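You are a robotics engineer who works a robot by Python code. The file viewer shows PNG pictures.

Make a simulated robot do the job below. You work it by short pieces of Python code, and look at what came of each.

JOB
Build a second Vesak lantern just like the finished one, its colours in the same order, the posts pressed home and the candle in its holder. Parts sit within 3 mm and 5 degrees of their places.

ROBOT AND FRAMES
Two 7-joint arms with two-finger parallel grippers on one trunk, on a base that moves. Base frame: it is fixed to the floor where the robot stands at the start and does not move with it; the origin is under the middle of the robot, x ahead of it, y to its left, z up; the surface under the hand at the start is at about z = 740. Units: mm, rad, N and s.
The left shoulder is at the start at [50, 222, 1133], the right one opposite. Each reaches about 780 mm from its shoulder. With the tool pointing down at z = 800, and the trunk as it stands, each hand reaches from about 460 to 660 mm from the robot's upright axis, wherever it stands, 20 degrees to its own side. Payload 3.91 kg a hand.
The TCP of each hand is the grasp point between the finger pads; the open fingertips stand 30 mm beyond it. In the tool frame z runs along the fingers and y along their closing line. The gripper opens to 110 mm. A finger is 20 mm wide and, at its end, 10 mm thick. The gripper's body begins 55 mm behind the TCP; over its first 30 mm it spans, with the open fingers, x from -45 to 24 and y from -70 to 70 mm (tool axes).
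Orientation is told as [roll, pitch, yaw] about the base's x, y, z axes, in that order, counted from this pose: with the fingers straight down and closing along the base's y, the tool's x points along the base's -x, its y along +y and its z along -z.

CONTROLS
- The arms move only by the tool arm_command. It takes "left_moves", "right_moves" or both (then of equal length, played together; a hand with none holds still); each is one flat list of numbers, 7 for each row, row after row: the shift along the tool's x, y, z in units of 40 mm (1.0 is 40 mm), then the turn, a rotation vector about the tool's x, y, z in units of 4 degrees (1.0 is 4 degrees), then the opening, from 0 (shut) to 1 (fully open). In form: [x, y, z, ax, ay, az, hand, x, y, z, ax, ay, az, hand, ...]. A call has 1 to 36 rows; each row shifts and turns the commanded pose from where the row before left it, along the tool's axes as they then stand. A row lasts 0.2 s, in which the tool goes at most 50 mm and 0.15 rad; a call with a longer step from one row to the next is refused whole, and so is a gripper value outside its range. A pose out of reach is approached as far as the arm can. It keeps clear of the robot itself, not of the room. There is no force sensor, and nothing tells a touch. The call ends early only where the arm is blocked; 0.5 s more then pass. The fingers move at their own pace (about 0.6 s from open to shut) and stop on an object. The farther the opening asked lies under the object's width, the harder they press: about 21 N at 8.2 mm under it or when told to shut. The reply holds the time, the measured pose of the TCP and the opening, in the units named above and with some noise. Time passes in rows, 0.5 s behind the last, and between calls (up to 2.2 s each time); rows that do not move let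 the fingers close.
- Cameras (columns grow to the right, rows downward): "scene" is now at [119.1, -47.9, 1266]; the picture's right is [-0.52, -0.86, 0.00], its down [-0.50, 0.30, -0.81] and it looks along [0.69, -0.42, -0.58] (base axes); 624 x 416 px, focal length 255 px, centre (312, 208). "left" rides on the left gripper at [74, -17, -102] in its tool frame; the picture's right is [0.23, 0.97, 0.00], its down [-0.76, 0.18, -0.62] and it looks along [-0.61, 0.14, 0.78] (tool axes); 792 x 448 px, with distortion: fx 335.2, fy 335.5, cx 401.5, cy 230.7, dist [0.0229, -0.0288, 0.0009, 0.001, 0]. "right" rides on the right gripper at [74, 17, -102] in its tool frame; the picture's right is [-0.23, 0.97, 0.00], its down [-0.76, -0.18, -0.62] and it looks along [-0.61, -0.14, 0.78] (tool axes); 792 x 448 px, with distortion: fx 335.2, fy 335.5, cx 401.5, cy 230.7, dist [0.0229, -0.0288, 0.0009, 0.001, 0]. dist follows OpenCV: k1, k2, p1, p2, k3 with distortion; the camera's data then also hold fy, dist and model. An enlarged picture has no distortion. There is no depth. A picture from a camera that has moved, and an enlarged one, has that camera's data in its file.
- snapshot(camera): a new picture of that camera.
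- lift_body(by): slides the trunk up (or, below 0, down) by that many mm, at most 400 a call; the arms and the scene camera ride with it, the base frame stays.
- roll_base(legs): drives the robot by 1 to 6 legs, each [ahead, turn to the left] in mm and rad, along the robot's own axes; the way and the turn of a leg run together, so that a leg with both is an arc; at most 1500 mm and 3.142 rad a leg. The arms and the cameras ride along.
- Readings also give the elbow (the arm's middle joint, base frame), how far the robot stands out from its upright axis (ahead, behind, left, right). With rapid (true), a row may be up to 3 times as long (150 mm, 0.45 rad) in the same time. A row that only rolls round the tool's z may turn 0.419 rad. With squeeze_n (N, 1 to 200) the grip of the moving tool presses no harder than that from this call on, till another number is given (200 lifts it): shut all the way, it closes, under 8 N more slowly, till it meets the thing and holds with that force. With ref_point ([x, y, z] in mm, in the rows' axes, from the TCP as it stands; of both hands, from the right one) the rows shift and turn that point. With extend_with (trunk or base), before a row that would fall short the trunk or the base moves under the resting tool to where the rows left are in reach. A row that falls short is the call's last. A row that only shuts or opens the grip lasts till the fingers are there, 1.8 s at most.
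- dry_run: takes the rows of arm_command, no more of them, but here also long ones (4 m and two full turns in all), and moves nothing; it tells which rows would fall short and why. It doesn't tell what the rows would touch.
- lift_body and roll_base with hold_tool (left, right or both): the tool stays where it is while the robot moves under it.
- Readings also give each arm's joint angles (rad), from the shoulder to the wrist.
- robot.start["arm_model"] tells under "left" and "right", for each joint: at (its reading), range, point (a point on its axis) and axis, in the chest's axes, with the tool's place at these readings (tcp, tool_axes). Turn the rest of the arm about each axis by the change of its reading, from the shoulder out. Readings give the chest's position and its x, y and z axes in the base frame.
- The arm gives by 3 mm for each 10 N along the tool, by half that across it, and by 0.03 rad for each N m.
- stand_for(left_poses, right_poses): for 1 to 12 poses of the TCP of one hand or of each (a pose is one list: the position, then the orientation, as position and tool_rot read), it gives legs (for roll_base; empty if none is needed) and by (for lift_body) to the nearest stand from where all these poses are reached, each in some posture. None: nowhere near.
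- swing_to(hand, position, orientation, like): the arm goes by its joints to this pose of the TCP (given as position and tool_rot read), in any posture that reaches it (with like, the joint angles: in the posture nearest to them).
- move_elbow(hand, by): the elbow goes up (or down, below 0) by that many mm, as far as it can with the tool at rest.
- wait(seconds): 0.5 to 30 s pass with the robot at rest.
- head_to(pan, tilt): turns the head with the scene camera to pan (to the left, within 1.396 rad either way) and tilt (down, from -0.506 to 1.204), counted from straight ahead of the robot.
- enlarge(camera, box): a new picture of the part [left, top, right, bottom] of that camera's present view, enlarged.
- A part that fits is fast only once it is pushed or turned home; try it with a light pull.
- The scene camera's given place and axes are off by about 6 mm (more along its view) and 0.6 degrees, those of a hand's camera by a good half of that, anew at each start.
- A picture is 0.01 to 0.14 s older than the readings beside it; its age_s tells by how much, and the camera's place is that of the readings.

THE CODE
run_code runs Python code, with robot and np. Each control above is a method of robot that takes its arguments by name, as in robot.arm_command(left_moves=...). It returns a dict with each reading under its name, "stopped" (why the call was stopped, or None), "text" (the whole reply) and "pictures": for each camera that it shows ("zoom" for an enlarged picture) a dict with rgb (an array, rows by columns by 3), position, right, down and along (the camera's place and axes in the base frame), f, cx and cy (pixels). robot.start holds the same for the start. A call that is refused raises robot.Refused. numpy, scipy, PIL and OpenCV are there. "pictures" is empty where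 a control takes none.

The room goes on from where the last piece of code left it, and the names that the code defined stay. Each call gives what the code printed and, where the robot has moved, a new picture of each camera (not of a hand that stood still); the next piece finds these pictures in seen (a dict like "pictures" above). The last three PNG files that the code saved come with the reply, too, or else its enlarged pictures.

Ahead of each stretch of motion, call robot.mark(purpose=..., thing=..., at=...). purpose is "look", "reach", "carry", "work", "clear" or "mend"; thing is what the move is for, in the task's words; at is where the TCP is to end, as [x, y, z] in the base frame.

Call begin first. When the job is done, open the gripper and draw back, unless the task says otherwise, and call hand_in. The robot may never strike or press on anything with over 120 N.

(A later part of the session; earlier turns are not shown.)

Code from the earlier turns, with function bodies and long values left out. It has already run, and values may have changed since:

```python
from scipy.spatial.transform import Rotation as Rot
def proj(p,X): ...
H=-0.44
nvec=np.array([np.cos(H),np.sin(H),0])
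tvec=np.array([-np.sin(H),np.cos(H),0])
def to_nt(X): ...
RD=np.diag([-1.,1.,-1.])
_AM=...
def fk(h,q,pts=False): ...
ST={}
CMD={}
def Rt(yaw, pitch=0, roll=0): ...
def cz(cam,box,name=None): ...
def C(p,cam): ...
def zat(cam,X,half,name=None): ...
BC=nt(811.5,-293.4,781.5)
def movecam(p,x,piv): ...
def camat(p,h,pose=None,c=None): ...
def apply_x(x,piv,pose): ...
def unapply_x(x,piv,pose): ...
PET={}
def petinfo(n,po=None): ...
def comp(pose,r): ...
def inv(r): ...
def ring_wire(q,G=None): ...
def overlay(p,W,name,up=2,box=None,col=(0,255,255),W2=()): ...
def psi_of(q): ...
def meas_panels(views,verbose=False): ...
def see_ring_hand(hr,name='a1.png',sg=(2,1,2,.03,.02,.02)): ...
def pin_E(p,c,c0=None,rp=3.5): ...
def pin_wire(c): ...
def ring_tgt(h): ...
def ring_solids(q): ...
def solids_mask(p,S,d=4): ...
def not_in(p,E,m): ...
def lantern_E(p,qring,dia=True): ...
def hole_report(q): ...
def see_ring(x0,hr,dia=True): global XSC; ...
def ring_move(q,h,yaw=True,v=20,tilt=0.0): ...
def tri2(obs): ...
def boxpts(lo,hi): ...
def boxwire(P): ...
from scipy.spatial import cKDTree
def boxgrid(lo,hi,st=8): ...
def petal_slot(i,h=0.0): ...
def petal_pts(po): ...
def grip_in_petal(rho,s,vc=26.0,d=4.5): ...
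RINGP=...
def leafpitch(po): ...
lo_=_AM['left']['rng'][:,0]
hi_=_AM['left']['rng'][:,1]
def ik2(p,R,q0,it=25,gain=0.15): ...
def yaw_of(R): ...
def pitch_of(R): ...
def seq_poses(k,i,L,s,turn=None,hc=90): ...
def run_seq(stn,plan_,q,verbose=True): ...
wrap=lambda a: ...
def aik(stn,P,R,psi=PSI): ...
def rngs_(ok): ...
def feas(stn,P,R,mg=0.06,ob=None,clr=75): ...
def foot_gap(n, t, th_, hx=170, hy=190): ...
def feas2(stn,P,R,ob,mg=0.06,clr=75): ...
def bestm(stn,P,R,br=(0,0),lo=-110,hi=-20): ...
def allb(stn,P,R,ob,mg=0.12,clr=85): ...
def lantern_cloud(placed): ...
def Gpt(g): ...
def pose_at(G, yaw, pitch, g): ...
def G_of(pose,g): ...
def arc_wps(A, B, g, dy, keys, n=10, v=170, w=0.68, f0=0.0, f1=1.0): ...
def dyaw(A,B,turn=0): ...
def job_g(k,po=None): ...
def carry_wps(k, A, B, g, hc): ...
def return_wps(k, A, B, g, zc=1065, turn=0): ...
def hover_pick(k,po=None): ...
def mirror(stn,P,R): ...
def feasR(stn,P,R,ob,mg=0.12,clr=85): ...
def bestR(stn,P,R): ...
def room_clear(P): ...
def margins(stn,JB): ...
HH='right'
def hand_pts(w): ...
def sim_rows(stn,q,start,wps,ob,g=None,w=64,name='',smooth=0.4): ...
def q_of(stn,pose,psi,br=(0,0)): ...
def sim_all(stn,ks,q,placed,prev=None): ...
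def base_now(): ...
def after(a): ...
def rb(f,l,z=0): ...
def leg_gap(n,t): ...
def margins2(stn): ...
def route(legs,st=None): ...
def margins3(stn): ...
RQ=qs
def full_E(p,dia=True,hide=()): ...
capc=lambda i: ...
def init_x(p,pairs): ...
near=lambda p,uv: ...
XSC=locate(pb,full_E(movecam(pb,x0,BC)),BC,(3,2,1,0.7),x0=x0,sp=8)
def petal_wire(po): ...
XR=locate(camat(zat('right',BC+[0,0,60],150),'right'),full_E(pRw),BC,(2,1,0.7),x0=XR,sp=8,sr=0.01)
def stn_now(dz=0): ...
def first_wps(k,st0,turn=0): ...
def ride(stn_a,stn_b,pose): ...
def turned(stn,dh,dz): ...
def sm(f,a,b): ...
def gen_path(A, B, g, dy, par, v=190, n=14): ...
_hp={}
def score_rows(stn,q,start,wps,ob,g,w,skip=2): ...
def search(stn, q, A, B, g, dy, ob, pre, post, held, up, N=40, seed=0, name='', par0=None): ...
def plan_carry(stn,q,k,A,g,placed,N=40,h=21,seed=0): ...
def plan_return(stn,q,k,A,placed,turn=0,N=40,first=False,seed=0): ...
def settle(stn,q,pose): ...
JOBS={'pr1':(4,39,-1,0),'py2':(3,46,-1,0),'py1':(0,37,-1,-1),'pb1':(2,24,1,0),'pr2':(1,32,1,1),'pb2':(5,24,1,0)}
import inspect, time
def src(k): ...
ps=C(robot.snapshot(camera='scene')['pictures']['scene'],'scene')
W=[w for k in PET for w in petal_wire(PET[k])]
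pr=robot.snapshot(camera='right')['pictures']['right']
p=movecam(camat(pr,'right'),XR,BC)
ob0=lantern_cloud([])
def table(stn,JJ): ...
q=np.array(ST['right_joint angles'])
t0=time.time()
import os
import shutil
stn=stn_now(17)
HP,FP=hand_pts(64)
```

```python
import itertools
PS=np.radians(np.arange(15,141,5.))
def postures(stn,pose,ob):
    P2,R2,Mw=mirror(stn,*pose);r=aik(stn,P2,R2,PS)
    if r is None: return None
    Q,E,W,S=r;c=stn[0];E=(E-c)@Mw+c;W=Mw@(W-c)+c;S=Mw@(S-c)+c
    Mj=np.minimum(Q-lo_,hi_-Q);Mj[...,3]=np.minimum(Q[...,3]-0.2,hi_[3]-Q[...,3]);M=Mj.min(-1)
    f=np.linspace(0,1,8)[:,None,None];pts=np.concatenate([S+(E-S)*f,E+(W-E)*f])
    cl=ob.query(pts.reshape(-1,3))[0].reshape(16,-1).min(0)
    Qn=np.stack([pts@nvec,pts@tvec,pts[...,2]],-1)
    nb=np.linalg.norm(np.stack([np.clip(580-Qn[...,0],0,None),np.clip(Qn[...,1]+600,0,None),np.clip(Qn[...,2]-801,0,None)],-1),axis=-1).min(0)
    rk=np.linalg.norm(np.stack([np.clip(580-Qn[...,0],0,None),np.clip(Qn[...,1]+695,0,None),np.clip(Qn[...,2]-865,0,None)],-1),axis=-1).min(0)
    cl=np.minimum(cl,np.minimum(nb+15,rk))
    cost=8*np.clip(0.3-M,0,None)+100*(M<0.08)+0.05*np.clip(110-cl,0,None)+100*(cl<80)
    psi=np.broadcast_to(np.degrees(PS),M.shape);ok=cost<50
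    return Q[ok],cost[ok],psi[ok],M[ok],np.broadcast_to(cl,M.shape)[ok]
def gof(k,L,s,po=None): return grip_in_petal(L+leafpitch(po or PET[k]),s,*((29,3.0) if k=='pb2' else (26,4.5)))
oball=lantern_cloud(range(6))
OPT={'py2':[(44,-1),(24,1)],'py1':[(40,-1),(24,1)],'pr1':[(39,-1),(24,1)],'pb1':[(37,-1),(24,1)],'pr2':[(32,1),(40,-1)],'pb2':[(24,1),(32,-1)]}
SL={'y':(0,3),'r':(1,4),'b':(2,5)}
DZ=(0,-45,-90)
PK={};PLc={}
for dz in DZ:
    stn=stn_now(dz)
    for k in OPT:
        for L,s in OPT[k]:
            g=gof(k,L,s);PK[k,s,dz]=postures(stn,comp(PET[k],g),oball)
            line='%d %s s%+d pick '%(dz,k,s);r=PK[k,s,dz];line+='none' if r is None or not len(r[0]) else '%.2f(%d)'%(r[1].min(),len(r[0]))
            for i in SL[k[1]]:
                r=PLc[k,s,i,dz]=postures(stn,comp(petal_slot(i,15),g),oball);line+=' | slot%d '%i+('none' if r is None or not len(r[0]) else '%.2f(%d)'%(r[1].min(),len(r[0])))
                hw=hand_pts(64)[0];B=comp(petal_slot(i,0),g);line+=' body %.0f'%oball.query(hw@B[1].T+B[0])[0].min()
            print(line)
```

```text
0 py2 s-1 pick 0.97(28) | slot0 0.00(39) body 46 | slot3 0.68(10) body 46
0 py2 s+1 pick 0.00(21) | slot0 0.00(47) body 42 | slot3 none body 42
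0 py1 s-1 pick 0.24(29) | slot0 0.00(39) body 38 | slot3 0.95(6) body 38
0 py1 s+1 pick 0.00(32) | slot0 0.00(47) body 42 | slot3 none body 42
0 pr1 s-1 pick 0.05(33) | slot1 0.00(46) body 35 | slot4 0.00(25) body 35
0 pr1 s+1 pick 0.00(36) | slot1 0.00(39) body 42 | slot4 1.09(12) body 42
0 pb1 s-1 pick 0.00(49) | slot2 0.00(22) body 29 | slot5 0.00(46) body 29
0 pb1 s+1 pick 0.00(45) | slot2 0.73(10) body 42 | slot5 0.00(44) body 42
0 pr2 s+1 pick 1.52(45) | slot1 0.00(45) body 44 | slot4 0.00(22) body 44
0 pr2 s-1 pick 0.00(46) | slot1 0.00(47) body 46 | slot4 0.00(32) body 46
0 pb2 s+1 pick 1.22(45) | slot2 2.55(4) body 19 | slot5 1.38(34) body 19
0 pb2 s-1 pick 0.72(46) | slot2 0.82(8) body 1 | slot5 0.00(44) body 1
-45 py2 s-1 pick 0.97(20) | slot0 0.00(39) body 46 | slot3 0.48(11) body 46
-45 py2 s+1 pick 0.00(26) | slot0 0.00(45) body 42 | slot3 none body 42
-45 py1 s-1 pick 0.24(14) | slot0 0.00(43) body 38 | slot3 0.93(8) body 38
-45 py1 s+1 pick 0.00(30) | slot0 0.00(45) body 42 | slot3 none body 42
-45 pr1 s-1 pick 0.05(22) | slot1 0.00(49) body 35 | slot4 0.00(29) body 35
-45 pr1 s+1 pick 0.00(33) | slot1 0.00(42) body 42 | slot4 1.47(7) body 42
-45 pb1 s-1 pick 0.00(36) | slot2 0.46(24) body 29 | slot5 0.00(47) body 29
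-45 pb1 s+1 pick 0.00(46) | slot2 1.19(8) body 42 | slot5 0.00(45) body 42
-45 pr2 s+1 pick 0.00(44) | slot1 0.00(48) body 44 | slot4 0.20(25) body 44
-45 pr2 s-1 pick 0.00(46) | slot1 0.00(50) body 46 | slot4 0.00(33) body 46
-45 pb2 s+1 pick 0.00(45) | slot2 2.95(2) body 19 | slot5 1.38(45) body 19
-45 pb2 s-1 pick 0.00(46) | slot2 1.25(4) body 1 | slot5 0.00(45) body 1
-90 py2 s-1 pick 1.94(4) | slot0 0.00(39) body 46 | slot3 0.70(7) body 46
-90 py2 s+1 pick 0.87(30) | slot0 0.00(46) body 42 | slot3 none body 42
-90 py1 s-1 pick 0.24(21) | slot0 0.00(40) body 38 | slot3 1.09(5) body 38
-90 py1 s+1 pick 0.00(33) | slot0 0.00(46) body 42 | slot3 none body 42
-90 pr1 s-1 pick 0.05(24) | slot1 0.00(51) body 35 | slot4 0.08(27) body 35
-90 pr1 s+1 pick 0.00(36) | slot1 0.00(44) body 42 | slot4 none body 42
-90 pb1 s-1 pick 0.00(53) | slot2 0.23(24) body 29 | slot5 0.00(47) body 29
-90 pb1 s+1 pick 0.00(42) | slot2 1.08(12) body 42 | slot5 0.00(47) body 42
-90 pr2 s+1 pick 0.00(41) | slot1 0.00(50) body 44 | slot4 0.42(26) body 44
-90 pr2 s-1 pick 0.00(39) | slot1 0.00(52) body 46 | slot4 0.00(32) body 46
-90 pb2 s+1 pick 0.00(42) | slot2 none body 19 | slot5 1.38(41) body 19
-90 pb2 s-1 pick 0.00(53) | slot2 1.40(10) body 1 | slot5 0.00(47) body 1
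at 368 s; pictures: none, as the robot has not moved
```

```python
for k in PET: petinfo(k);print('   leaf pitch %.1f'%leafpitch(PET[k]))
q0=np.array(ST['right_joint angles'])
WJ=np.array([1.3,1.3,1.1,1.1,.8,.8,.6])
hw=hand_pts(64)[0];_bc={}
PC={j:cKDTree(petal_pts(petal_slot(j))) for j in range(6)};RC=cKDTree(RINGP)
def bodyclr(k,s,i):
    if (k,s,i) not in _bc:
        L=dict((b,a) for a,b in OPT[k])[s];B=comp(petal_slot(i,0),gof(k,L,s));X=hw@B[1].T+B[0]
        _bc[k,s,i]=([PC[j].query(X)[0].min() for j in range(6)],RC.query(X)[0].min())
    return _bc[k,s,i]
for k in OPT:
    for L,s in OPT[k]:
        P,R=comp(PET[k],gof(k,L,s));print(k,s,'room',np.round(room_clear(hw@R.T+P)),[ (i,np.round(bodyclr(k,s,i)[0]).tolist(),round(bodyclr(k,s,i)[1])) for i in SL[k[1]]])
def dpseq(dz,top=8):
    qs=settle(stn_now(dz),q0,apply_x(XR,BC,CMD['right']))
    states={((),()):(qs[None],np.zeros(1),[[]])}
    for step in range(6):
        new={}
        for (done,placed),(Q,Cs,Hs) in states.items():
            for k in OPT:
                if k in done or (k=='pb2' and 'pr2' not in done): continue
                for L,s in OPT[k]:
                    pk=PK[k,s,dz]
                    if pk is None or not len(pk[0]): continue
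                    D=np.linalg.norm((Q[:,None]-pk[0][None])*WJ,axis=-1)+Cs[:,None]+pk[1][None];a=D.argmin(0);C1=D.min(0)
                    for i in SL[k[1]]:
                        pl=PLc[k,s,i,dz]
                        if i in placed or pl is None or not len(pl[0]): continue
                        bc,rc=bodyclr(k,s,i);cl=min([rc]+[bc[j] for j in placed])
                        if cl<12: continue
                        D=np.linalg.norm((pk[0][:,None]-pl[0][None])*WJ,axis=-1)+C1[:,None]+pl[1][None]+0.1*max(0,30-cl);b=D.argmin(0);C2=D.min(0)
                        H2=[Hs[a[bb]]+[(k,L,s,i,pk[0][bb],pk[2][bb],pk[3][bb],pl[0][m],pl[2][m],pl[3][m])] for m,bb in enumerate(b)]
                        key=(tuple(sorted(done+(k,))),tuple(sorted(placed+(i,))))
                        new.setdefault(key,[]).append((pl[0],C2,H2))
        states={}
        for key,v in new.items():
            Q=np.vstack([x[0] for x in v]);Cs=np.concatenate([x[1] for x in v]);Hs=sum([x[2] for x in v],[]);o=np.argsort(Cs)[:150]
            states[key]=(Q[o],Cs[o],[Hs[j] for j in o])
    (Q,Cs,Hs),=states.values();return Cs[0],Hs[0]
for dz in DZ:
    try:
        c,Hh_=dpseq(dz)
    except Exception as e: print(dz,'none',e);continue
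    print('dz',dz,'cost %.1f'%c)
    for e in Hh_: print('  ',e[:4],'pick',e[4],'psi %d m %.2f'%e[5:7],'| place',e[7],'psi %d m %.2f'%e[8:10])
```

```text
py2 joint [ 677.71 -448.93  747.61] tip [ 662.39 -504.57  740.15] wide [ 644.8  -466.82  744.25] [ 696.82 -481.14  744.25] stem end [ 695.57 -428.51  740.15] [ 672.81 -422.24  740.15] bearing -105 stem pitch 17 roll 0
   leaf pitch -7.4
py1 joint [ 763.38 -448.86  747.61] tip [ 748.29 -504.56  740.15] wide [ 730.55 -466.89  744.25] [ 782.62 -480.99  744.25] stem end [ 781.15 -428.36  740.15] [ 758.38 -422.19  740.15] bearing -105 stem pitch 17 roll 0
   leaf pitch -7.4
pr1 joint [ 848.99 -448.29  747.61] tip [ 834.68 -504.19  740.15] wide [ 816.41 -466.77  744.25] [ 868.68 -480.15  744.25] stem end [ 866.48 -427.55  740.15] [ 843.62 -421.69  740.15] bearing -104 stem pitch 17 roll 0
   leaf pitch -7.4
pr2 joint [1063.41 -407.08  762.87] tip [1037.21 -458.89  759.06] wide [1027.53 -418.27  761.72] [1075.7  -442.55  760.59] stem end [1084.54 -390.95  753.63] [1063.47 -380.33  754.13] bearing -116 stem pitch 21 roll 1
   leaf pitch -3.7
pb1 joint [ 934.43 -450.49  747.61] tip [ 920.04 -506.37  740.15] wide [ 901.83 -468.92  744.25] [ 954.08 -482.38  744.25] stem end [ 951.95 -429.77  740.15] [ 929.1  -423.89  740.15] bearing -104 stem pitch 17 roll -0
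   leaf pitch -7.4
pb2 joint [1034.93 -476.77  756.58] tip [1025.95 -530.66  736.58] wide [1004.26 -496.74  747.96] [1057.51 -505.33  747.19] stem end [1050.61 -453.5   754.53] [1027.32 -449.74  754.86] bearing -99 stem pitch 4 roll 1
   leaf pitch -20.1
py2 -1 room [ 20. 438.] [(0, [62.0, 46.0, 77.0, 49.0, 61.0, 46.0], 92), (3, [49.0, 61.0, 46.0, 62.0, 46.0, 77.0], 92)]
py2 1 room [ 27. 430.] [(0, [73.0, 42.0, 46.0, 60.0, 46.0, 42.0], 65), (3, [60.0, 46.0, 42.0, 73.0, 42.0, 46.0], 65)]
py1 -1 room [ 27. 351.] [(0, [64.0, 45.0, 71.0, 38.0, 54.0, 45.0], 85), (3, [38.0, 54.0, 45.0, 64.0, 45.0, 71.0], 85)]
py1 1 room [ 25. 344.] [(0, [73.0, 42.0, 46.0, 60.0, 46.0, 42.0], 65), (3, [60.0, 46.0, 42.0, 73.0, 42.0, 46.0], 65)]
pr1 -1 room [ 28. 264.] [(1, [45.0, 64.0, 45.0, 70.0, 35.0, 52.0], 82), (4, [70.0, 35.0, 52.0, 45.0, 64.0, 45.0], 82)]
pr1 1 room [ 24. 258.] [(1, [42.0, 73.0, 42.0, 46.0, 60.0, 46.0], 65), (4, [46.0, 60.0, 46.0, 42.0, 73.0, 42.0], 65)]
pb1 -1 room [ 29. 178.] [(2, [49.0, 45.0, 65.0, 45.0, 67.0, 29.0], 77), (5, [45.0, 67.0, 29.0, 49.0, 45.0, 65.0], 77)]
pb1 1 room [ 22. 172.] [(2, [46.0, 42.0, 73.0, 42.0, 46.0, 60.0], 65), (5, [42.0, 46.0, 60.0, 46.0, 42.0, 73.0], 65)]
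pr2 1 room [45. 58.] [(1, [44.0, 67.0, 44.0, 64.0, 85.0, 64.0], 81), (4, [64.0, 85.0, 64.0, 44.0, 67.0, 44.0], 81)]
pr2 -1 room [69. 64.] [(1, [46.0, 63.0, 46.0, 77.0, 48.0, 61.0], 92), (4, [77.0, 48.0, 61.0, 46.0, 63.0, 46.0], 92)]
pb2 1 room [23. 67.] [(2, [30.0, 37.0, 81.0, 37.0, 30.0, 19.0], 51), (5, [37.0, 30.0, 19.0, 30.0, 37.0, 81.0], 51)]
pb2 -1 room [15. 70.] [(2, [26.0, 41.0, 76.0, 41.0, 41.0, 1.0], 29), (5, [41.0, 41.0, 1.0, 26.0, 41.0, 76.0], 29)]
dz 0 cost 29.5
   ('py2', 24, 1, 0) pick [ 0.59  1.37 -1.67  2.05  0.12 -0.76  1.68] psi 55 m 0.47 | place [ 1.09  1.42 -1.29  1.61 -2.1   0.6   0.6 ] psi 85 m 0.76
   ('pr2', 40, -1, 4) pick [ 0.72  1.18 -2.02  0.5  -2.47 -0.5   1.54] psi 20 m 0.30 | place [ 1.56  1.15 -1.66  1.13 -1.06  1.68  1.17] psi 85 m 0.33
   ('pb2', 32, -1, 5) pick [ 0.34  1.21 -1.45  0.41  0.15  0.78 -1.63] psi 29 m 0.21 | place [ 1.14  1.32 -1.33  1.21 -0.66  1.02  1.73] psi 85 m 0.99
   ('pr1', 24, 1, 1) pick [ 0.76  1.53 -1.82  1.6   0.64 -0.18  1.11] psi 40 m 0.75 | place [ 1.18  1.22 -1.33  1.57  0.57 -1.45 -1.5 ] psi 90 m 0.55
   ('py1', 40, -1, 3) pick [ 0.68  1.45 -1.96  1.87 -0.64 -0.66 -0.79] psi 29 m 0.61 | place [ 1.89  0.96 -2.33  1.04 -1.1   1.83  0.07] psi 59 m 0.18
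   ('pb1', 37, -1, 2) pick [ 0.75  1.47 -1.98  1.28 -1.83 -0.3   0.49] psi 25 m 0.59 | place [ 1.87  1.   -2.24  1.21 -1.7   1.7  -0.76] psi 65 m 0.31
dz -45 cost 27.3
   ('py2', 24, 1, 0) pick [-0.31  1.43 -0.63  2.19  0.28 -0.83  1.43] psi 65 m 0.32 | place [-0.59  2.32 -0.18  1.64 -0.31 -0.06 -0.44] psi 29 m 0.25
   ('py1', 40, -1, 3) pick [-0.8   1.64 -0.44  2.02 -0.58 -0.66 -0.83] psi 29 m 0.35 | place [-0.97  2.38  0.24  1.05 -0.72  1.73 -0.07] psi 35 m 0.18
   ('pr2', 40, -1, 4) pick [-0.15  1.21 -0.18  0.79 -1.06  0.49 -0.77] psi 80 m 0.59 | place [-0.87  2.29  0.22  1.14 -0.35  1.47  0.88] psi 40 m 0.27
   ('pb2', 32, -1, 5) pick [-0.38  1.25 -0.08  0.74 -0.79  0.75 -1.24] psi 70 m 0.54 | place [-0.84  2.02  0.24  1.25  0.07  0.95  1.4 ] psi 50 m 0.31
   ('pr1', 24, 1, 1) pick [-0.84  1.88 -0.41  1.73 -0.57 -0.16  2.6 ] psi 20 m 0.31 | place [-0.79  2.24  0.24  1.6  -2.04  1.07  1.96] psi 45 m 0.32
   ('pb1', 37, -1, 2) pick [-0.8   1.7  -0.48  1.43 -1.7  -0.33  0.44] psi 20 m 0.35 | place [-0.92  2.36  0.3   1.23 -1.31  1.51 -0.82] psi 40 m 0.21
dz -90 cost 27.1
   ('pr1', 24, 1, 1) pick [-0.62  2.03 -0.65  1.84  2.28  0.17 -0.17] psi 14 m 0.53 | place [-0.68  2.22  0.27  1.61  1.15 -1.14 -1.3 ] psi 50 m 0.35
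   ('py1', 40, -1, 3) pick [-0.75  1.93 -0.6   2.16 -0.63 -0.77 -0.55] psi 14 m 0.36 | place [-0.89  2.37  0.28  1.03 -0.77  1.84 -0.06] psi 40 m 0.16
   ('pr2', 40, -1, 4) pick [-0.47  1.36 -0.    0.96 -0.97  0.44 -0.65] psi 70 m 0.68 | place [-0.81  2.24  0.36  1.12 -0.47  1.6   0.98] psi 50 m 0.32
   ('pb2', 32, -1, 5) pick [-0.85  1.33  0.32  0.92 -0.75  0.72 -1.14] psi 65 m 0.30 | place [-0.73  1.96  0.33  1.26 -0.13  1.    1.59] psi 59 m 0.42
   ('py2', 24, 1, 0) pick [-0.92  1.97 -0.17  2.32  0.12 -0.74  2.06] psi 35 m 0.19 | place [-0.44  2.25 -0.14  1.65 -1.45  0.15  0.63] psi 40 m 0.32
   ('pb1', 37, -1, 2) pick [-0.48  1.85 -0.84  1.56 -1.65 -0.37  0.48] psi 14 m 0.67 | place [-0.86  2.29  0.44  1.21 -1.41  1.67 -0.86] psi 50 m 0.27
at 368 s; pictures: none, as the robot has not moved
```

```python
pr=movecam(camat(robot.snapshot(camera='right')['pictures']['right'],'right'),XR,BC)
u,v=proj(pr,(PET['pr2'][0]*0.6+PET['pb2'][0]*0.4))[0];print(u,v)
pz=movecam(camat(cz('right',[u-130,max(v-80,0),u+130,max(v-80,0)+147]),'right'),XR,BC)
def fingwire(pose,w=64):
    P,R=pose;return [np.array([[-10,s*w/2,30],[10,s*w/2,30],[10,s*(w/2+10),30],[-10,s*(w/2+10),30]])@R.T+P for s in (1,-1)]
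Wf=fingwire(comp(PET['pr2'],gof('pr2',40,-1)))+fingwire(comp(PET['pb2'],gof('pb2',24,1)))
overlay(pz,petal_wire(PET['pr2'])+petal_wire(PET['pb2']),'a1.png',2,W2=Wf)
pzs=movecam(C(zat('scene',unapply_x(XSC,BC,PET['pr2'])[0],45),'scene'),XSC,BC)
overlay(pzs,petal_wire(PET['pr2'])+petal_wire(PET['pb2']),'a2.png',2,W2=Wf)
for w in Wf: print([to_nt(x).round(1).tolist() for x in w])
```

```text
251.12021612897934 96.93623733783511
[[1080.3, -444.3, 756.0], [1087.5, -430.8, 768.9], [1096.4, -435.3, 768.6], [1089.2, -448.8, 755.8]]
[[1023.2, -415.5, 757.4], [1030.3, -402.0, 770.2], [1021.4, -397.5, 770.4], [1014.3, -411.0, 757.6]]
[[1002.0, -479.5, 752.4], [999.0, -497.5, 744.2], [989.1, -495.9, 744.4], [992.1, -477.9, 752.5]]
[[1065.2, -489.7, 751.5], [1062.2, -507.7, 743.3], [1072.0, -509.3, 743.2], [1075.1, -491.3, 751.3]]
at 368 s; pictures: a1.png, a2.png
```

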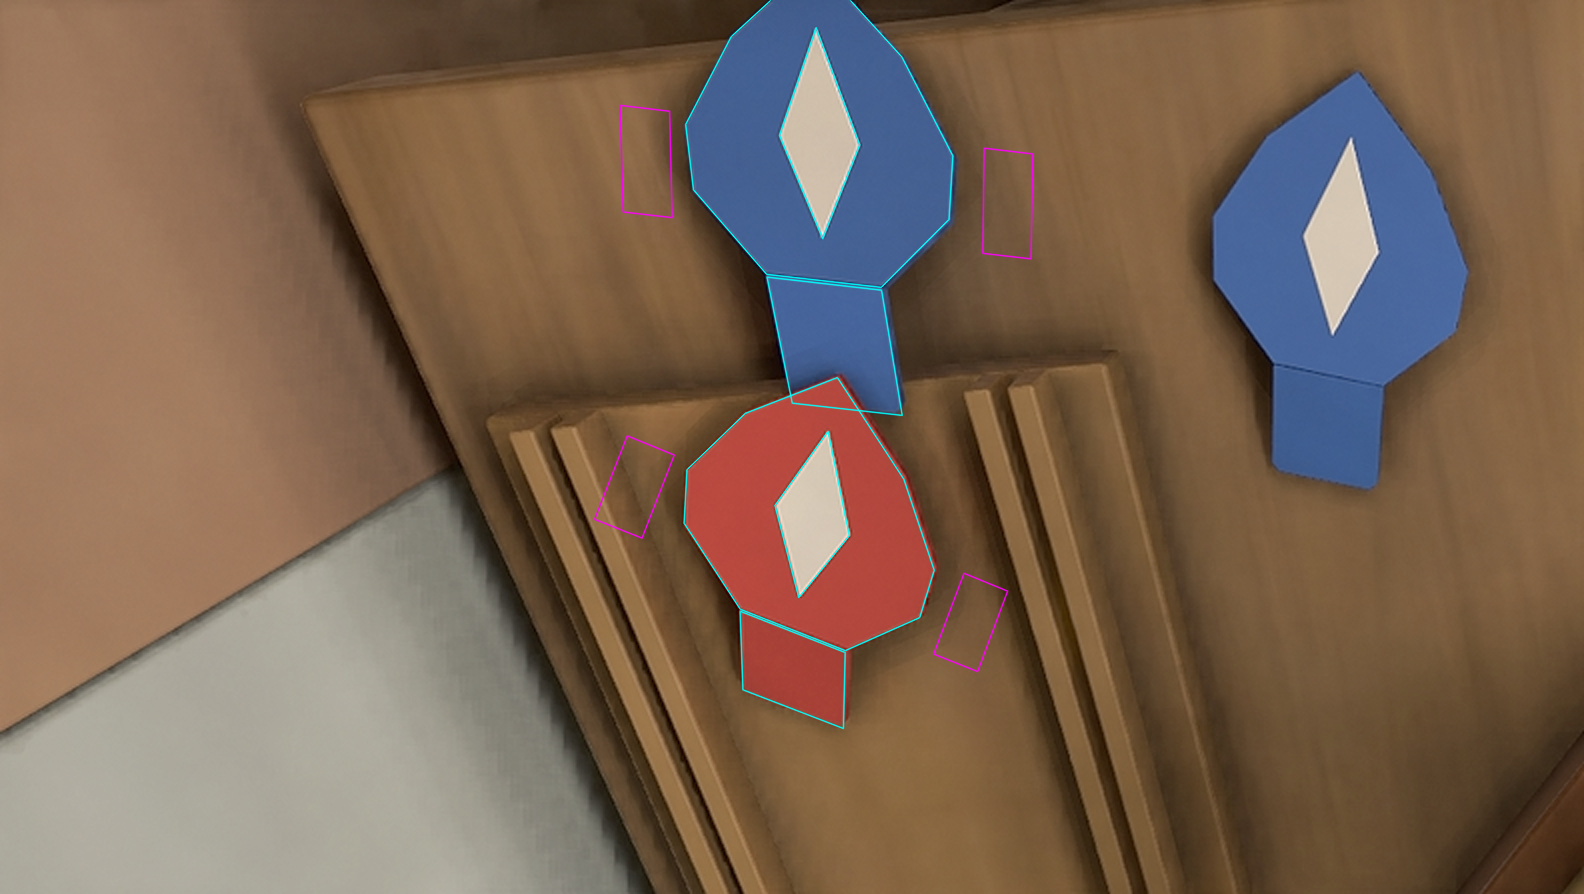

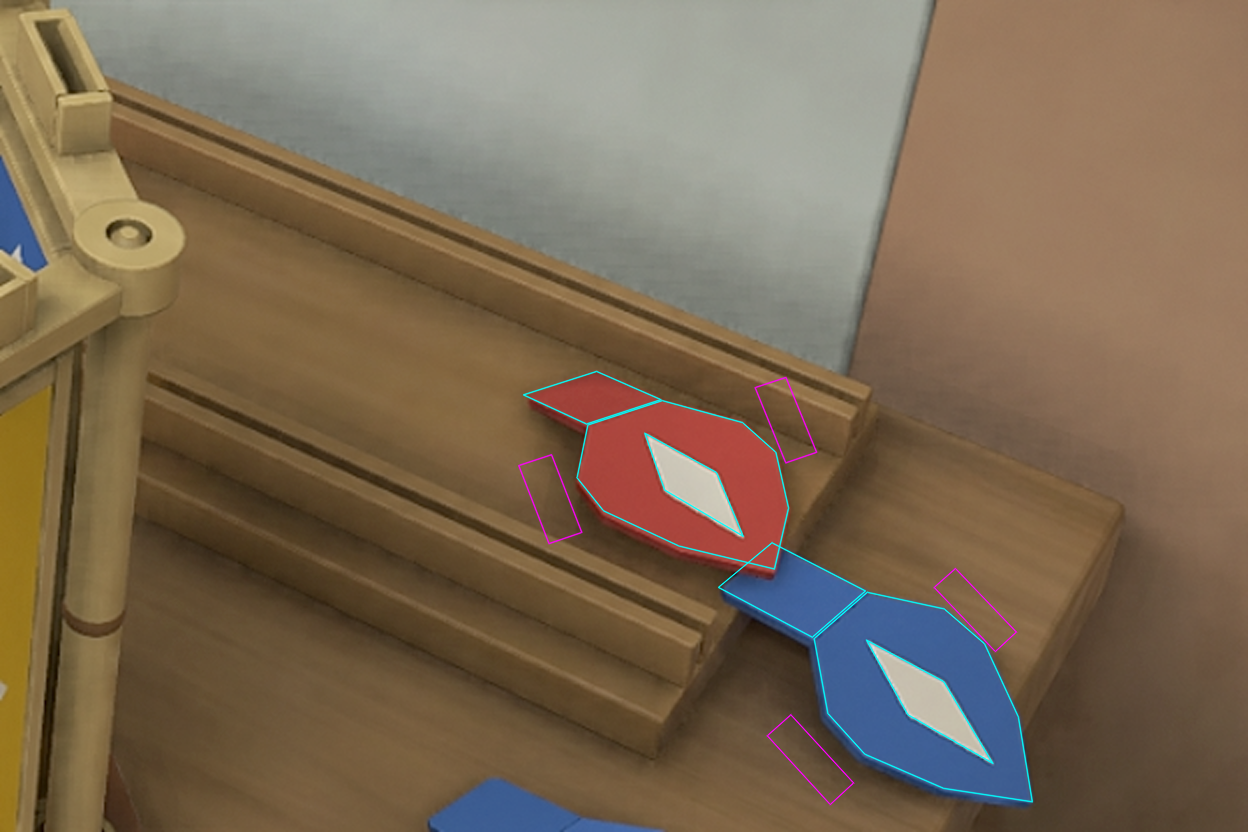

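```python
def gof(k,L,s,po=None):
    vc,d=(27.5,5.0) if k=='pb2' else ((27.5,4.3) if s>0 else (26.5,4.4))
    return grip_in_petal(L+leafpitch(po or PET[k]),s,vc,d)
OPT['pb2']=[(24,1)];_bc={}
def keyposes(seq,stn):
    out=[];placed=[]
    for k,L,s,i in seq:
        g=gof(k,L,s);ob=lantern_cloud(placed)
        out+=[postures(stn,comp(PET[k],g),ob),postures(stn,comp(petal_slot(i,15),g),ob)];placed=placed+[i]
    return out
def togo(KP):
    V=[None]*len(KP);V[-1]=KP[-1][1]
    for j in range(len(KP)-2,-1,-1):
        V[j]=KP[j][1]+(np.linalg.norm((KP[j][0][:,None]-KP[j+1][0][None])*WJ,axis=-1)+V[j+1][None]).min(1)
    return V
stnp=stn_now(-50);qs=settle(stnp,q0,(apply_x(XR,BC,CMD['right'])[0]-[0,0,50],apply_x(XR,BC,CMD['right'])[1]))
PK={};PLc={}
for k in OPT:
    for L,s in OPT[k]:
        g=gof(k,L,s);PK[k,s]=postures(stnp,comp(PET[k],g),oball)
        for i in SL[k[1]]: PLc[k,s,i]=postures(stnp,comp(petal_slot(i,15),g),oball)
res=[]
def rec(seq,Q,Cs,done,placed):
    if len(seq)==6: res.append((Cs.min(),seq));return
    if Cs.min()+3.2*(6-len(seq))>31: return
    for k in OPT:
        if k in done or (k=='pb2' and 'pr2' not in done): continue
        for L,s in OPT[k]:
            pk=PK[k,s];C1=(np.linalg.norm((Q[:,None]-pk[0][None])*WJ,axis=-1)+Cs[:,None]).min(0)+pk[1]
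            for i in SL[k[1]]:
                pl=PLc[k,s,i]
                if i in placed or pl is None or not len(pl[0]): continue
                if k=='pb2' and i==2: continue
                if k=='pb1' and i==5: continue
                bc,rc=bodyclr(k,s,i);cl=min([rc]+[bc[j] for j in placed])
                if cl<25: continue
                key=(k,s,i)
                if key not in DM: DM[key]=np.linalg.norm((pk[0][:,None]-pl[0][None])*WJ,axis=-1)
                C2=(DM[key]+C1[:,None]).min(0)+pl[1]+0.03*max(0,45-cl)
                rec(seq+[(k,L,s,i)],pl[0],C2,done+[k],placed+[i])
DM={};t0=time.time();rec([],qs[None],np.zeros(1),[],[]);res.sort(key=lambda x:x[0]);print(time.time()-t0,len(res))
for c,s in res[:25]: print('%.1f'%c,' '.join('%s%+d>%d'%(k,s_,i) for k,L,s_,i in s))
```

```text
3.058987855911255 2633
29.9 py2+1>0 py1-1>3 pr2-1>4 pr1+1>1 pb2+1>5 pb1-1>2
30.0 py2+1>0 pr1-1>1 py1-1>3 pr2-1>4 pb2+1>5 pb1-1>2
30.0 py2+1>0 py1-1>3 pr1-1>1 pr2-1>4 pb2+1>5 pb1-1>2
30.1 py2+1>0 pr1-1>1 pr2-1>4 pb2+1>5 pb1-1>2 py1-1>3
30.2 py1+1>0 pr1-1>1 py2-1>3 pr2-1>4 pb2+1>5 pb1-1>2
30.2 pr1+1>1 py2+1>0 py1-1>3 pr2-1>4 pb2+1>5 pb1-1>2
30.3 py2+1>0 pr1+1>1 py1-1>3 pr2-1>4 pb2+1>5 pb1-1>2
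30.3 py1+1>0 py2-1>3 pr2-1>4 pr1+1>1 pb2+1>5 pb1-1>2
30.3 pr1+1>1 py2-1>3 pr2-1>4 py1+1>0 pb2+1>5 pb1-1>2
30.4 py1+1>0 pr1+1>1 py2-1>3 pr2-1>4 pb2+1>5 pb1-1>2
30.4 py1+1>0 pr1-1>1 pr2-1>4 pb2+1>5 pb1-1>2 py2-1>3
30.4 py1+1>0 py2-1>3 pr1-1>1 pr2-1>4 pb2+1>5 pb1-1>2
30.4 pr1+1>1 py2-1>3 pr2-1>4 pb2+1>5 py1+1>0 pb1-1>2
30.4 pr1+1>1 pr2-1>4 pb2+1>5 py2-1>3 py1+1>0 pb1-1>2
30.5 py2+1>0 py1-1>3 pr2-1>4 pb2+1>5 pb1-1>2 pr1-1>1
30.5 py2-1>3 pr2-1>4 py1+1>0 pr1+1>1 pb2+1>5 pb1-1>2
30.5 py2+1>0 pr1-1>1 pr2-1>4 pb2+1>5 py1-1>3 pb1-1>2
30.5 py2+1>0 pr1-1>1 pr2-1>4 py1-1>3 pb2+1>5 pb1-1>2
30.6 py2-1>3 py1+1>0 pr1-1>1 pr2-1>4 pb2+1>5 pb1-1>2
30.6 py1-1>3 pr2-1>4 pr1+1>1 pb2+1>5 py2+1>0 pb1-1>2
30.6 py2+1>0 pr2-1>4 pb2+1>5 pb1-1>2 pr1-1>1 py1-1>3
30.6 py1+1>0 pr1-1>1 pr2-1>4 pb2+1>5 py2-1>3 pb1-1>2
30.6 py2+1>0 py1-1>3 pr2-1>4 pb2+1>5 pr1+1>1 pb1-1>2
30.7 py2+1>0 pr2-1>4 pr1+1>1 pb2+1>5 pb1-1>2 py1-1>3
30.7 pr1+1>1 py2-1>3 py1+1>0 pr2-1>4 pb2+1>5 pb1-1>2
at 368 s; pictures: none, as the robot has not moved
```

```python
_m=_AM['right'];_K=[np.array([[0,-a[2],a[1]],[a[2],0,-a[0]],[-a[1],a[0],0]]) for a in np.array(_m['ax'])/np.linalg.norm(_m['ax'],axis=1)[:,None]]
def fkB(q):
    N=len(q);R=np.tile(np.eye(3),(N,1,1));t=np.zeros((N,3));P=[];A=[]
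    for i in range(7):
        P.append(R@_m['pt'][i]+t);A.append(R@_m['ax'][i]);a=q[:,i]-_m['at'][i]
        Ri=np.eye(3)+np.sin(a)[:,None,None]*_K[i]+(1-np.cos(a))[:,None,None]*(_K[i]@_K[i]);ti=_m['pt'][i]-Ri@_m['pt'][i]
        t=(R@ti[...,None])[...,0]+t;R=R@Ri
    return R@_m['tcp']+t,R@_m['T'],np.stack(P,1),np.stack(A,1)
def ikB(p,R,q,it=3,Wj=None):
    lo=lo_+0.02;hi=hi_-0.02;Wj=np.ones(7) if Wj is None else Wj
    for k in range(it+1):
        pp,RR,P,A=fkB(q);D=R@RR.transpose(0,2,1)
        e=np.c_[p-pp,150*(D[:,2,1]-D[:,1,2]),150*(D[:,0,2]-D[:,2,0]),150*(D[:,1,0]-D[:,0,1])]
        if k==it:break
        J=np.concatenate([np.cross(A,pp[:,None]-P),300*A],-1).transpose(0,2,1)*Wj
        dq=(J.transpose(0,2,1)@np.linalg.solve(J@J.transpose(0,2,1)+25*np.eye(6),e[...,None]))[...,0]*Wj
        s=np.abs(dq).max(1,keepdims=True);q=np.clip(q+dq*np.minimum(1,0.3/(s+1e-9)),lo,hi)
    return q,np.linalg.norm(e,axis=1),P
def smv(f,a,b):
    x=np.clip((f-a)/(b-a),0,1);return x*x*(3-2*x)
def RtB(yaw,pitch,roll):
    return Rot.from_euler('ZYX',np.c_[H+np.radians(yaw),-np.radians(pitch),np.radians(roll)]).as_matrix()@RD
def gen2(A,B,g,dy,par,n=16):
    xa,xb,ya0,ya1,p0_,p1_,lam,zc,za,zb,bp,br,bn,bt=par;f=np.linspace(0,1,n+1)[1:];bump=np.sin(np.pi*f)**2
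    ya,pa,pb_=yaw_of(A[1]),pitch_of(A[1]),pitch_of(B[1])
    rA=Rot.from_matrix(Rt(ya,pa).T@A[1]).as_rotvec();rB=Rot.from_matrix(Rt(ya+dy,pb_).T@B[1]).as_rotvec()
    off=g[1].T@(Gpt(g)-g[0]);piv=off*(1-lam)+lam*np.array([0,0,-190.]);Qa,Qb=A[0]+A[1]@piv,B[0]+B[1]@piv;Ga,Gb=G_of(A,g),G_of(B,g);zc=max(zc,Ga[2],Gb[2])
    R=RtB(ya+dy*smv(f,ya0,ya1),pa+(pb_-pa)*smv(f,p0_,p1_)+bp*bump,br*bump)@Rot.from_rotvec(np.outer(1-f,rA)+np.outer(f,rB)).as_matrix()
    P=Qa+np.outer(smv(f,xa,xb),Qb-Qa)-R@piv+np.outer(bump,bn*nvec+bt*tvec)
    P[:,2]=Ga[2]+(zc-Ga[2])*smv(f,0,za)+(Gb[2]-zc)*smv(f,zb,1)-(R@off)[:,2]
    return P,R
def edge_clear(X):
    n_,t_,z_=X@nvec,X@tvec,X[...,2];edge=-611+(np.clip(n_,582,1050)-582)*12/468
    nb=np.sqrt(np.clip(580-n_,0,None)**2+np.clip(t_-edge,0,None)**2+np.clip(z_-801,0,None)**2)
    rk=np.sqrt(np.clip(580-n_,0,None)**2+np.clip(t_+695,0,None)**2+np.clip(z_-865,0,None)**2)
    return np.minimum(np.minimum(nb,rk),1160-n_)
from scipy.ndimage import distance_transform_edt
_GR={}
G0=np.array([330.,-1000,730]);GS=4.;GN=(170,170,110)
def grid(placed):
    key=tuple(sorted(placed))
    if key not in _GR:
        X=lantern_cloud(key).data;ij=np.round((X-G0)/GS).astype(int);ij=ij[((ij>=0)&(ij<GN)).all(1)];V=np.ones(GN,bool);V[tuple(ij.T)]=False
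        _GR[key]=(distance_transform_edt(V)*GS).astype(np.float32)
    return _GR[key]
def gdist(D,X):
    ij=np.round((X-G0)/GS).astype(int);c=np.clip(ij,0,np.array(GN)-1);return D[c[...,0],c[...,1],c[...,2]]+GS*np.abs(ij-c).max(-1)
WV=[np.ones(7),np.array([.75,.75,.9,.9,1.2,1.2,1.2])]
def evalB(stn,q,A,Ps,Rs,D,g,w,Vf,lo_end):
    c,Rc=stn;N,n=Ps.shape[:2]
    if w not in _hp: a,b=hand_pts(w);_hp[w]=(a[::3],b[::4])
    HPs,FPs=_hp[w];HPs=HPs[::3];S=np.vstack([petal_pts(inv(g))[::6],FPs[::3]]) if g is not None else FPs[::3]
    Hw=HPs@Rs.transpose(0,1,3,2)+Ps[:,:,None];ch=gdist(D,Hw).min((1,2));cn=edge_clear(Hw).min((1,2))
    Sw=S@Rs[:,2:-3].transpose(0,1,3,2)+Ps[:,2:-3,None];cp_=np.minimum(gdist(D,Sw),edge_clear(Sw)).min((1,2));zl=Sw[...,2].min((1,2))
    Pp=np.concatenate([np.tile(A[0],(N,1,1)),Ps],1);Rp=np.concatenate([np.tile(A[1],(N,1,1,1)),Rs],1)
    dl=np.linalg.norm(np.diff(Pp,axis=1),axis=-1);da=np.arccos(np.clip(((Rp[:,1:]*Rp[:,:-1]).sum((2,3))-1)/2,-1,1));T=np.maximum(dl/190,da/0.68)
    cost=0.6*T.sum(1)+0.004*dl.sum(1)+0.3*da.sum(1)+0.3*np.clip(30-ch,0,None)+0.4*np.clip(24-cp_,0,None)+0.3*np.clip(18-cn,0,None)+0.3*np.clip(lo_end-zl,0,None)
    out=[]
    for wi,Wj in enumerate(WV):
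        Q=np.tile(q,(N,1));em=np.zeros(N);vq=np.zeros(N);mg=[];ca=np.full(N,1e3);Lq=np.zeros(N)
        for j in range(n):
            for f in (0.5,1):
                P=Pp[:,j]*(1-f)+Pp[:,j+1]*f;R=Rp[:,j+1] if f==1 else (Rp[:,j]+Rp[:,j+1])/2
                Q2,e,Pj=ikB((P-c)@Rc,Rc.T@R,Q,2,Wj);d=np.abs(Q2-Q);Lq+=np.linalg.norm(d,axis=1);vq=np.maximum(vq,d.max(1)/(T[:,j]/2+0.03));Q=Q2
            em=np.maximum(em,e);m=np.minimum(Q-lo_,hi_-Q);m[:,3]=np.minimum(m[:,3],Q[:,3]-0.25);mg.append(m.min(1))
            Pj=Pj@Rc.T+c;ff=np.array([0,.33,.66,1])[:,None];arm=Pj[:,3,None]*(1-ff)+Pj[:,5,None]*ff;ca=np.minimum(ca,np.minimum(gdist(D,arm),edge_clear(arm)+15).min(1))
        mg=np.array(mg)
        cc=2*np.clip(em-1,0,15)+1.2*np.clip(vq-1.1,0,5)+8*np.clip(0.25-mg,0,None).mean(0)+10*np.clip(0.12-mg.min(0),0,None)+12*np.clip(0.22-mg[-1],0,None)+0.08*np.clip(100-ca,0,None)+0.3*Lq+Vf(Q)
        cost=cost+cc*(0.65 if wi==0 else 0.35);out.append((Q,em,vq,mg.min(0),mg[-1],ca))
    return cost,out,(ch,cp_,cn,T.sum(1))
def search2(stn,q,A,B,g,dy,placed,pre,post,held,up,Vf=lambda Q:0,pop=40,its=5,seed=0,name='',verbose=True):
    rs=np.random.RandomState(seed);A1=(pre,A[1]) if pre is not None else A;B1=(B[0]+post,B[1]);zG=G_of(B1 if up else A1,g)[2];D=grid(placed)
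    mu=np.array(([0.25,0.95,0.05,0.95,0.05,0.9,0.5,zG+15,0.6,0.85] if up else [0.05,0.75,0.05,0.95,0.1,0.95,0.5,zG+15,0.15,0.4])+[0,0,0,0])
    lo=np.array([0,.5,0,.5,0,.5,0,zG,.1,.25,-30,-30,-70,-70]);hi=np.array([.45,1,.45,1,.45,1,1,zG+110,.8,.92,30,30,70,70]);sg=(hi-lo)*np.r_[[0.28]*10,[0.2]*4];best=None
    for it in range(its):
        X=np.clip(mu+rs.randn(pop,14)*sg,lo,hi);X[0]=mu
        if best: X[1]=best[1]
        PR=[gen2(A1,B1,g,dy,x) for x in X]
        Ps=np.array([np.vstack(([pre] if pre is not None else [])+[P,B[0]]) for P,R in PR]);Rs=np.array([np.concatenate(([A[1][None]] if pre is not None else [])+[R,B[1][None]]) for P,R in PR])
        cost,out,inf=evalB(stn,q,A,Ps,Rs,D,g if held else None,54 if held else 64,Vf,765);o=np.argsort(cost);j=o[0]
        if best is None or cost[j]<best[0]: best=(cost[j],X[j],Ps[j],Rs[j],[[v[j] for v in o_] for o_ in out],[v[j] for v in inf])
        el=X[o[:max(5,pop//6)]];mu=el.mean(0);sg=0.45*sg+0.6*el.std(0)
    c,x,Ps,Rs,out,inf=best;wps=[dict(p=P,R=R,v=190,w=0.68) for P,R in zip(Ps,Rs)]
    if pre is not None: wps[0]['v']=70 if up else 90
    wps[-1]['v']=70 if up else 110;qe=out[0][0];c-=np.ravel(Vf(qe[None]))[0]
    if verbose:
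        el=to_nt(stn[1]@fk(HH,qe,True)[2][3]+stn[0]).round().tolist()
        print('%-7s c %.1f T %.1f dy %4.0f body %.0f fing %.0f room %.0f |'%(name,c,inf[3],dy,*inf[:3]),' | '.join('e %.1f v %.1f m %.2f/%.2f arm %.0f'%tuple(o[1:]) for o in out),qe.round(2).tolist(),el)
    return wps,qe,c
def Vfun(kp,V): return lambda Q:1.0*(np.linalg.norm((Q[:,None]-kp[0][None])*WJ,axis=-1)+V[None]).min(1)-V.min()
def best_turn(fn,A,B,Vf):
    d=dyaw(A,B);cands=[d]+([d-360*np.sign(d)] if abs(d)>110 else []);rs=[fn(x,False) for x in cands] if len(cands)>1 else None
    if rs: d=cands[int(np.argmin([r[2]+np.ravel(Vf(r[1][None]))[0] for r in rs]))]
    return fn(d,True)
def seg_return(stn,q,A,job,placed,Vf,first=False,vb=True,po=None,**kw):
    k,L,s,i=job;g=gof(k,L,s,po);P,R=comp(po or PET[k],g);B=(P+[0,0,32],R);pre=None if first else A[0]-A[1][:,2]*26+[0,0,14]
    return best_turn(lambda dy,v:search2(stn,q,A,B,g,dy,placed,pre,np.array([0,0,35.]),False,False,Vf,name='to '+k,verbose=v and vb,**(kw if v else dict(pop=24,its=2))),A,B,Vf)
def seg_carry(stn,q,A,job,placed,Vf,g=None,h=21,vb=True,**kw):
    k,L,s,i=job;g=g or gof(k,L,s);B=comp(petal_slot(i,h),g)
    return best_turn(lambda dy,v:search2(stn,q,A,B,g,dy,placed,A[0]+[0,0,30],np.array([0,0,12.]),True,True,Vf,name=k+'>%d'%i,verbose=v and vb,**(kw if v else dict(pop=24,its=2))),A,B,Vf)
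def simseq(seq,stn,q,A,placed=(),vb=True,first=True,**kw):
    KP=keyposes(seq,stn);V=togo(KP);placed=list(placed);tot=0
    for j,job in enumerate(seq):
        k,L,s,i=job;g=gof(k,L,s)
        w,q,c=seg_return(stn,q,A,job,placed,Vfun(KP[2*j],V[2*j]),first and j==0,vb,**kw);tot+=c;A=comp(PET[k],g);q=settle(stn,q,A)
        w,q,c=seg_carry(stn,q,A,job,placed,Vfun(KP[2*j+1],V[2*j+1]),vb=vb,**kw);tot+=c;A=comp(petal_slot(i,0),g);q=settle(stn,q,A);placed.append(i)
    return tot
Anow=apply_x(XR,BC,CMD['right']);A50=(Anow[0]-[0,0,50],Anow[1])
t0=time.time();print(simseq(res[5][1],stnp,q0,A50),time.time()-t0)
```

```text
to pr1  c 2.8 T 1.5 dy  -24 body 66 fing 56 room 56 | e 0.0 v 0.8 m 0.37/0.68 arm 162 | e 0.0 v 0.8 m 0.37/0.68 arm 162 [0.81, 1.76, -1.67, 1.83, 1.1, -0.33, 0.62] [811.0, -740.0, 1196.0]
pr1>1   c 5.9 T 3.8 dy  123 body 58 fing 27 room 54 | e 0.0 v 0.8 m 0.29/0.39 arm 161 | e 0.0 v 0.8 m 0.30/0.41 arm 161 [1.0, 1.19, -0.91, 1.6, 0.52, -1.61, -1.7] [794.0, -599.0, 1115.0]
to py2  c 7.6 T 4.2 dy -124 body 85 fing 36 room 58 | e 0.0 v 1.0 m 0.09/0.21 arm 196 | e 0.0 v 1.0 m 0.09/0.21 arm 196 [0.42, 1.58, -1.34, 2.3, 0.33, -0.83, 1.51] [815.0, -702.0, 1159.0]
py2>0   c 8.2 T 5.4 dy  184 body 54 fing 29 room 56 | e 0.0 v 1.1 m 0.16/0.28 arm 195 | e 0.0 v 1.1 m 0.16/0.29 arm 195 [0.63, 1.36, -0.56, 1.64, 1.09, -0.86, -2.72] [809.0, -657.0, 1124.0]
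to py1  c 4.4 T 2.3 dy   -4 body 70 fing 29 room 47 | e 0.0 v 1.0 m 0.12/0.38 arm 138 | e 0.0 v 1.1 m 0.12/0.38 arm 138 [0.97, 1.74, -2.05, 2.14, -0.39, -0.57, -1.14] [811.0, -744.0, 1182.0]
py1>3   c 19.4 T 3.2 dy    4 body 56 fing 33 room 45 | e 0.1 v 1.1 m 0.17/0.17 arm 137 | e 144.1 v 1.5 m 0.02/0.02 arm 137 [-0.94, 2.4, 0.21, 1.05, -0.71, 1.74, -0.08] [728.0, -517.0, 1288.0]
to pr2  c 4.9 T 2.6 dy  -15 body 63 fing 28 room 66 | e 0.0 v 1.1 m 0.13/0.69 arm 157 | e 0.0 v 0.9 m 0.13/0.69 arm 157 [0.27, 1.5, -1.09, 0.94, -0.23, 0.33, -1.08] [813.0, -694.0, 1138.0]
pr2>4   c 5.5 T 2.9 dy  -45 body 65 fing 30 room 76 | e 0.0 v 1.0 m 0.24/0.25 arm 180 | e 0.2 v 1.5 m 0.29/0.29 arm 180 [-0.83, 2.32, 0.18, 1.14, -0.32, 1.49, 0.86] [744.0, -543.0, 1296.0]
to pb2  c 5.8 T 3.4 dy -118 body 75 fing 27 room 52 | e 0.0 v 0.9 m 0.23/0.59 arm 152 | e 0.0 v 0.7 m 0.23/0.59 arm 152 [-0.14, 1.51, -0.68, 0.84, -0.51, 0.72, 2.0] [814.0, -702.0, 1139.0]
pb2>5   c 8.8 T 6.4 dy  238 body 39 fing 34 room 52 | e 0.4 v 0.8 m 0.20/0.24 arm 130 | e 0.5 v 0.8 m 0.15/0.30 arm 130 [-0.85, 2.13, 0.02, 1.23, -2.62, -1.05, 1.1] [778.0, -578.0, 1262.0]
to pb1  c 4.7 T 2.7 dy  -63 body 35 fing 28 room 48 | e 0.0 v 0.8 m 0.21/0.83 arm 141 | e 0.0 v 0.8 m 0.19/0.81 arm 141 [0.24, 1.74, -1.35, 1.54, -1.98, -0.19, 0.62] [813.0, -716.0, 1202.0]
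pb1>2   c 7.1 T 3.4 dy   63 body 43 fing 28 room 47 | e 0.1 v 1.7 m 0.12/0.12 arm 147 | e 0.8 v 1.6 m 0.24/0.24 arm 147 [-0.86, 2.44, 0.15, 1.23, -1.18, 1.44, -0.87] [718.0, -518.0, 1307.0]
85.15829073751081 40.39158034324646
at 368 s; pictures: none, as the robot has not moved
```

```python
def mk(s):
    out=[]
    for w in s.split():
        k=w[:3];sg=1 if w[3]=='+' else -1;out.append((k,dict((b,a) for a,b in OPT[k])[sg],sg,int(w[-1])))
    return out
for s in ['py2+0 py1-3 pr2-4 pr1+1 pb2+5 pb1-2','pr1+1 py2-3 pr2-4 pb2+5 py1+0 pb1-2']:
    t0=time.time();print(s);print(simseq(mk(s),stnp,q0,A50),time.time()-t0)
```

```text
py2+0 py1-3 pr2-4 pr1+1 pb2+5 pb1-2
to py2  c 4.3 T 1.9 dy  -25 body 67 fing 54 room 58 | e 0.0 v 1.1 m 0.12/0.21 arm 196 | e 0.0 v 1.1 m 0.12/0.21 arm 196 [0.44, 1.58, -1.36, 2.3, 0.33, -0.83, 1.51] [815.0, -702.0, 1159.0]
py2>0   c 8.1 T 5.2 dy  184 body 79 fing 36 room 56 | e 0.0 v 1.1 m 0.13/0.26 arm 195 | e 0.0 v 1.1 m 0.13/0.28 arm 195 [0.56, 1.33, -0.45, 1.64, 1.08, -0.89, -2.74] [808.0, -656.0, 1115.0]
to py1  c 4.5 T 2.3 dy   -4 body 88 fing 29 room 47 | e 0.0 v 1.0 m 0.12/0.38 arm 138 | e 0.0 v 1.0 m 0.12/0.38 arm 138 [0.92, 1.73, -2.01, 2.14, -0.4, -0.57, -1.12] [811.0, -742.0, 1183.0]
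py1>3   c 9.1 T 3.3 dy    4 body 56 fing 32 room 45 | e 0.0 v 0.9 m 0.03/0.03 arm 137 | e 1.6 v 2.3 m 0.17/0.20 arm 137 [-0.92, 2.53, -0.04, 1.05, -0.48, 1.66, -0.2] [702.0, -499.0, 1304.0]
to pr2  c 9.5 T 2.5 dy  -15 body 63 fing 25 room 70 | e 3.1 v 1.1 m 0.02/0.69 arm 170 | e 2.1 v 1.0 m 0.02/0.69 arm 170 [0.13, 1.49, -0.92, 0.94, -0.29, 0.34, -1.04] [813.0, -696.0, 1135.0]
pr2>4   c 5.5 T 2.9 dy  -45 body 70 fing 40 room 70 | e 0.0 v 1.1 m 0.21/0.22 arm 172 | e 0.0 v 1.1 m 0.30/0.30 arm 172 [-0.83, 2.35, 0.12, 1.14, -0.26, 1.48, 0.83] [738.0, -539.0, 1301.0]
to pr1  c 5.7 T 3.6 dy -123 body 68 fing 27 room 56 | e 0.0 v 0.7 m 0.21/0.67 arm 157 | e 0.0 v 0.7 m 0.21/0.66 arm 157 [-0.42, 1.9, -0.73, 1.83, 0.03, -0.11, 1.96] [806.0, -665.0, 1242.0]
pr1>1   c 8.9 T 5.2 dy  123 body 56 fing 23 room 54 | e 0.0 v 1.1 m 0.18/0.18 arm 131 | e 0.0 v 1.2 m 0.14/0.32 arm 131 [-0.72, 2.39, 0.07, 1.6, -1.92, 0.94, 2.0] [730.0, -548.0, 1322.0]
to pb2  c 5.9 T 3.9 dy -118 body 54 fing 26 room 52 | e 0.0 v 0.7 m 0.16/0.59 arm 136 | e 0.0 v 0.6 m 0.17/0.59 arm 136 [0.21, 1.52, -1.09, 0.84, -0.43, 0.7, 1.97] [814.0, -697.0, 1143.0]
pb2>5   c 8.5 T 6.4 dy  238 body 39 fing 26 room 52 | e 0.1 v 0.6 m 0.58/0.69 arm 107 | e 0.1 v 0.7 m 0.58/0.74 arm 113 [0.5, 1.09, -0.15, 1.23, -1.12, 1.31, -1.19] [785.0, -627.0, 1059.0]
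to pb1  c 4.7 T 2.4 dy  -63 body 31 fing 30 room 48 | e 0.0 v 1.2 m 0.30/0.37 arm 126 | e 0.0 v 1.2 m 0.48/0.52 arm 119 [-0.78, 0.86, 0.67, 1.54, -1.81, 0.73, -0.41] [741.0, -827.0, 1028.0]
pb1>2   c 4.9 T 3.1 dy   63 body 43 fing 26 room 47 | e 0.1 v 0.6 m 0.23/0.23 arm 130 | e 0.2 v 0.7 m 0.24/0.24 arm 129 [-0.92, 2.3, 0.4, 1.23, -1.39, 1.59, -0.82] [745.0, -534.0, 1282.0]
79.57661289276068 30.475656270980835
pr1+1 py2-3 pr2-4 pb2+5 py1+0 pb1-2
to pr1  c 2.8 T 1.5 dy  -24 body 66 fing 56 room 56 | e 0.0 v 0.8 m 0.37/0.68 arm 162 | e 0.0 v 0.8 m 0.37/0.68 arm 162 [0.81, 1.76, -1.67, 1.83, 1.1, -0.33, 0.62] [811.0, -740.0, 1196.0]
pr1>1   c 5.9 T 3.8 dy  123 body 58 fing 27 room 54 | e 0.0 v 0.8 m 0.29/0.39 arm 161 | e 0.0 v 0.8 m 0.30/0.41 arm 161 [1.0, 1.19, -0.91, 1.6, 0.52, -1.61, -1.7] [794.0, -599.0, 1115.0]
to py2  c 6.7 T 2.8 dy   56 body 79 fing 24 room 41 | e 0.0 v 0.7 m 0.02/0.20 arm 123 | e 0.0 v 0.7 m 0.02/0.20 arm 123 [0.6, 1.53, -1.83, 2.31, -0.49, -0.99, -1.07] [814.0, -700.0, 1144.0]
py2>3   c 7.8 T 2.9 dy    4 body 80 fing 41 room 40 | e 0.0 v 1.3 m 0.07/0.08 arm 122 | e 0.2 v 1.5 m 0.09/0.25 arm 122 [-0.84, 2.49, -0.01, 1.13, -0.54, 1.6, -0.15] [711.0, -516.0, 1314.0]
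to pr2  c 5.4 T 2.4 dy  -15 body 86 fing 26 room 76 | e 0.0 v 1.2 m 0.06/0.69 arm 170 | e 0.0 v 1.1 m 0.06/0.69 arm 170 [0.1, 1.49, -0.89, 0.94, -0.3, 0.34, -1.03] [813.0, -696.0, 1135.0]
pr2>4   c 5.4 T 2.7 dy  -45 body 65 fing 25 room 69 | e 0.0 v 1.2 m 0.26/0.26 arm 173 | e 0.0 v 1.2 m 0.29/0.29 arm 173 [-0.84, 2.3, 0.21, 1.14, -0.35, 1.49, 0.88] [746.0, -545.0, 1293.0]
to pb2  c 5.7 T 3.4 dy -118 body 75 fing 27 room 52 | e 0.0 v 1.0 m 0.25/0.59 arm 141 | e 0.0 v 0.9 m 0.25/0.59 arm 141 [-0.17, 1.51, -0.65, 0.84, -0.52, 0.72, 2.01] [813.0, -702.0, 1139.0]
pb2>5   c 8.6 T 6.4 dy  238 body 39 fing 26 room 52 | e 0.1 v 0.8 m 0.58/0.79 arm 116 | e 0.5 v 0.8 m 0.58/0.73 arm 111 [0.56, 1.19, -0.36, 1.23, -0.96, 1.22, -1.24] [796.0, -634.0, 1084.0]
to py1  c 6.6 T 4.2 dy  116 body 35 fing 34 room 57 | e 0.0 v 1.0 m 0.18/0.24 arm 134 | e 0.0 v 1.1 m 0.18/0.23 arm 134 [0.6, 1.72, -1.51, 2.1, -2.62, 0.52, -1.86] [813.0, -726.0, 1194.0]
py1>0   c 8.0 T 5.2 dy -176 body 54 fing 31 room 55 | e 0.0 v 0.8 m 0.23/0.84 arm 131 | e 0.0 v 0.8 m 0.23/0.84 arm 131 [0.81, 1.41, -0.79, 1.64, -2.02, 0.81, 0.46] [811.0, -657.0, 1139.0]
to pb1  c 4.2 T 2.4 dy   -3 body 39 fing 25 room 48 | e 0.0 v 0.8 m 0.50/0.66 arm 136 | e 0.0 v 1.0 m 0.46/0.65 arm 136 [0.56, 1.73, -1.62, 1.54, -2.2, -0.14, 0.79] [812.0, -729.0, 1195.0]
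pb1>2   c 8.2 T 3.3 dy   63 body 43 fing 32 room 47 | e 0.2 v 1.5 m 0.05/0.05 arm 147 | e 0.1 v 1.3 m 0.24/0.24 arm 147 [-0.86, 2.51, 0.04, 1.23, -1.08, 1.38, -0.9] [704.0, -510.0, 1315.0]
75.24144866016786 30.641712188720703
at 368 s; pictures: none, as the robot has not moved
```

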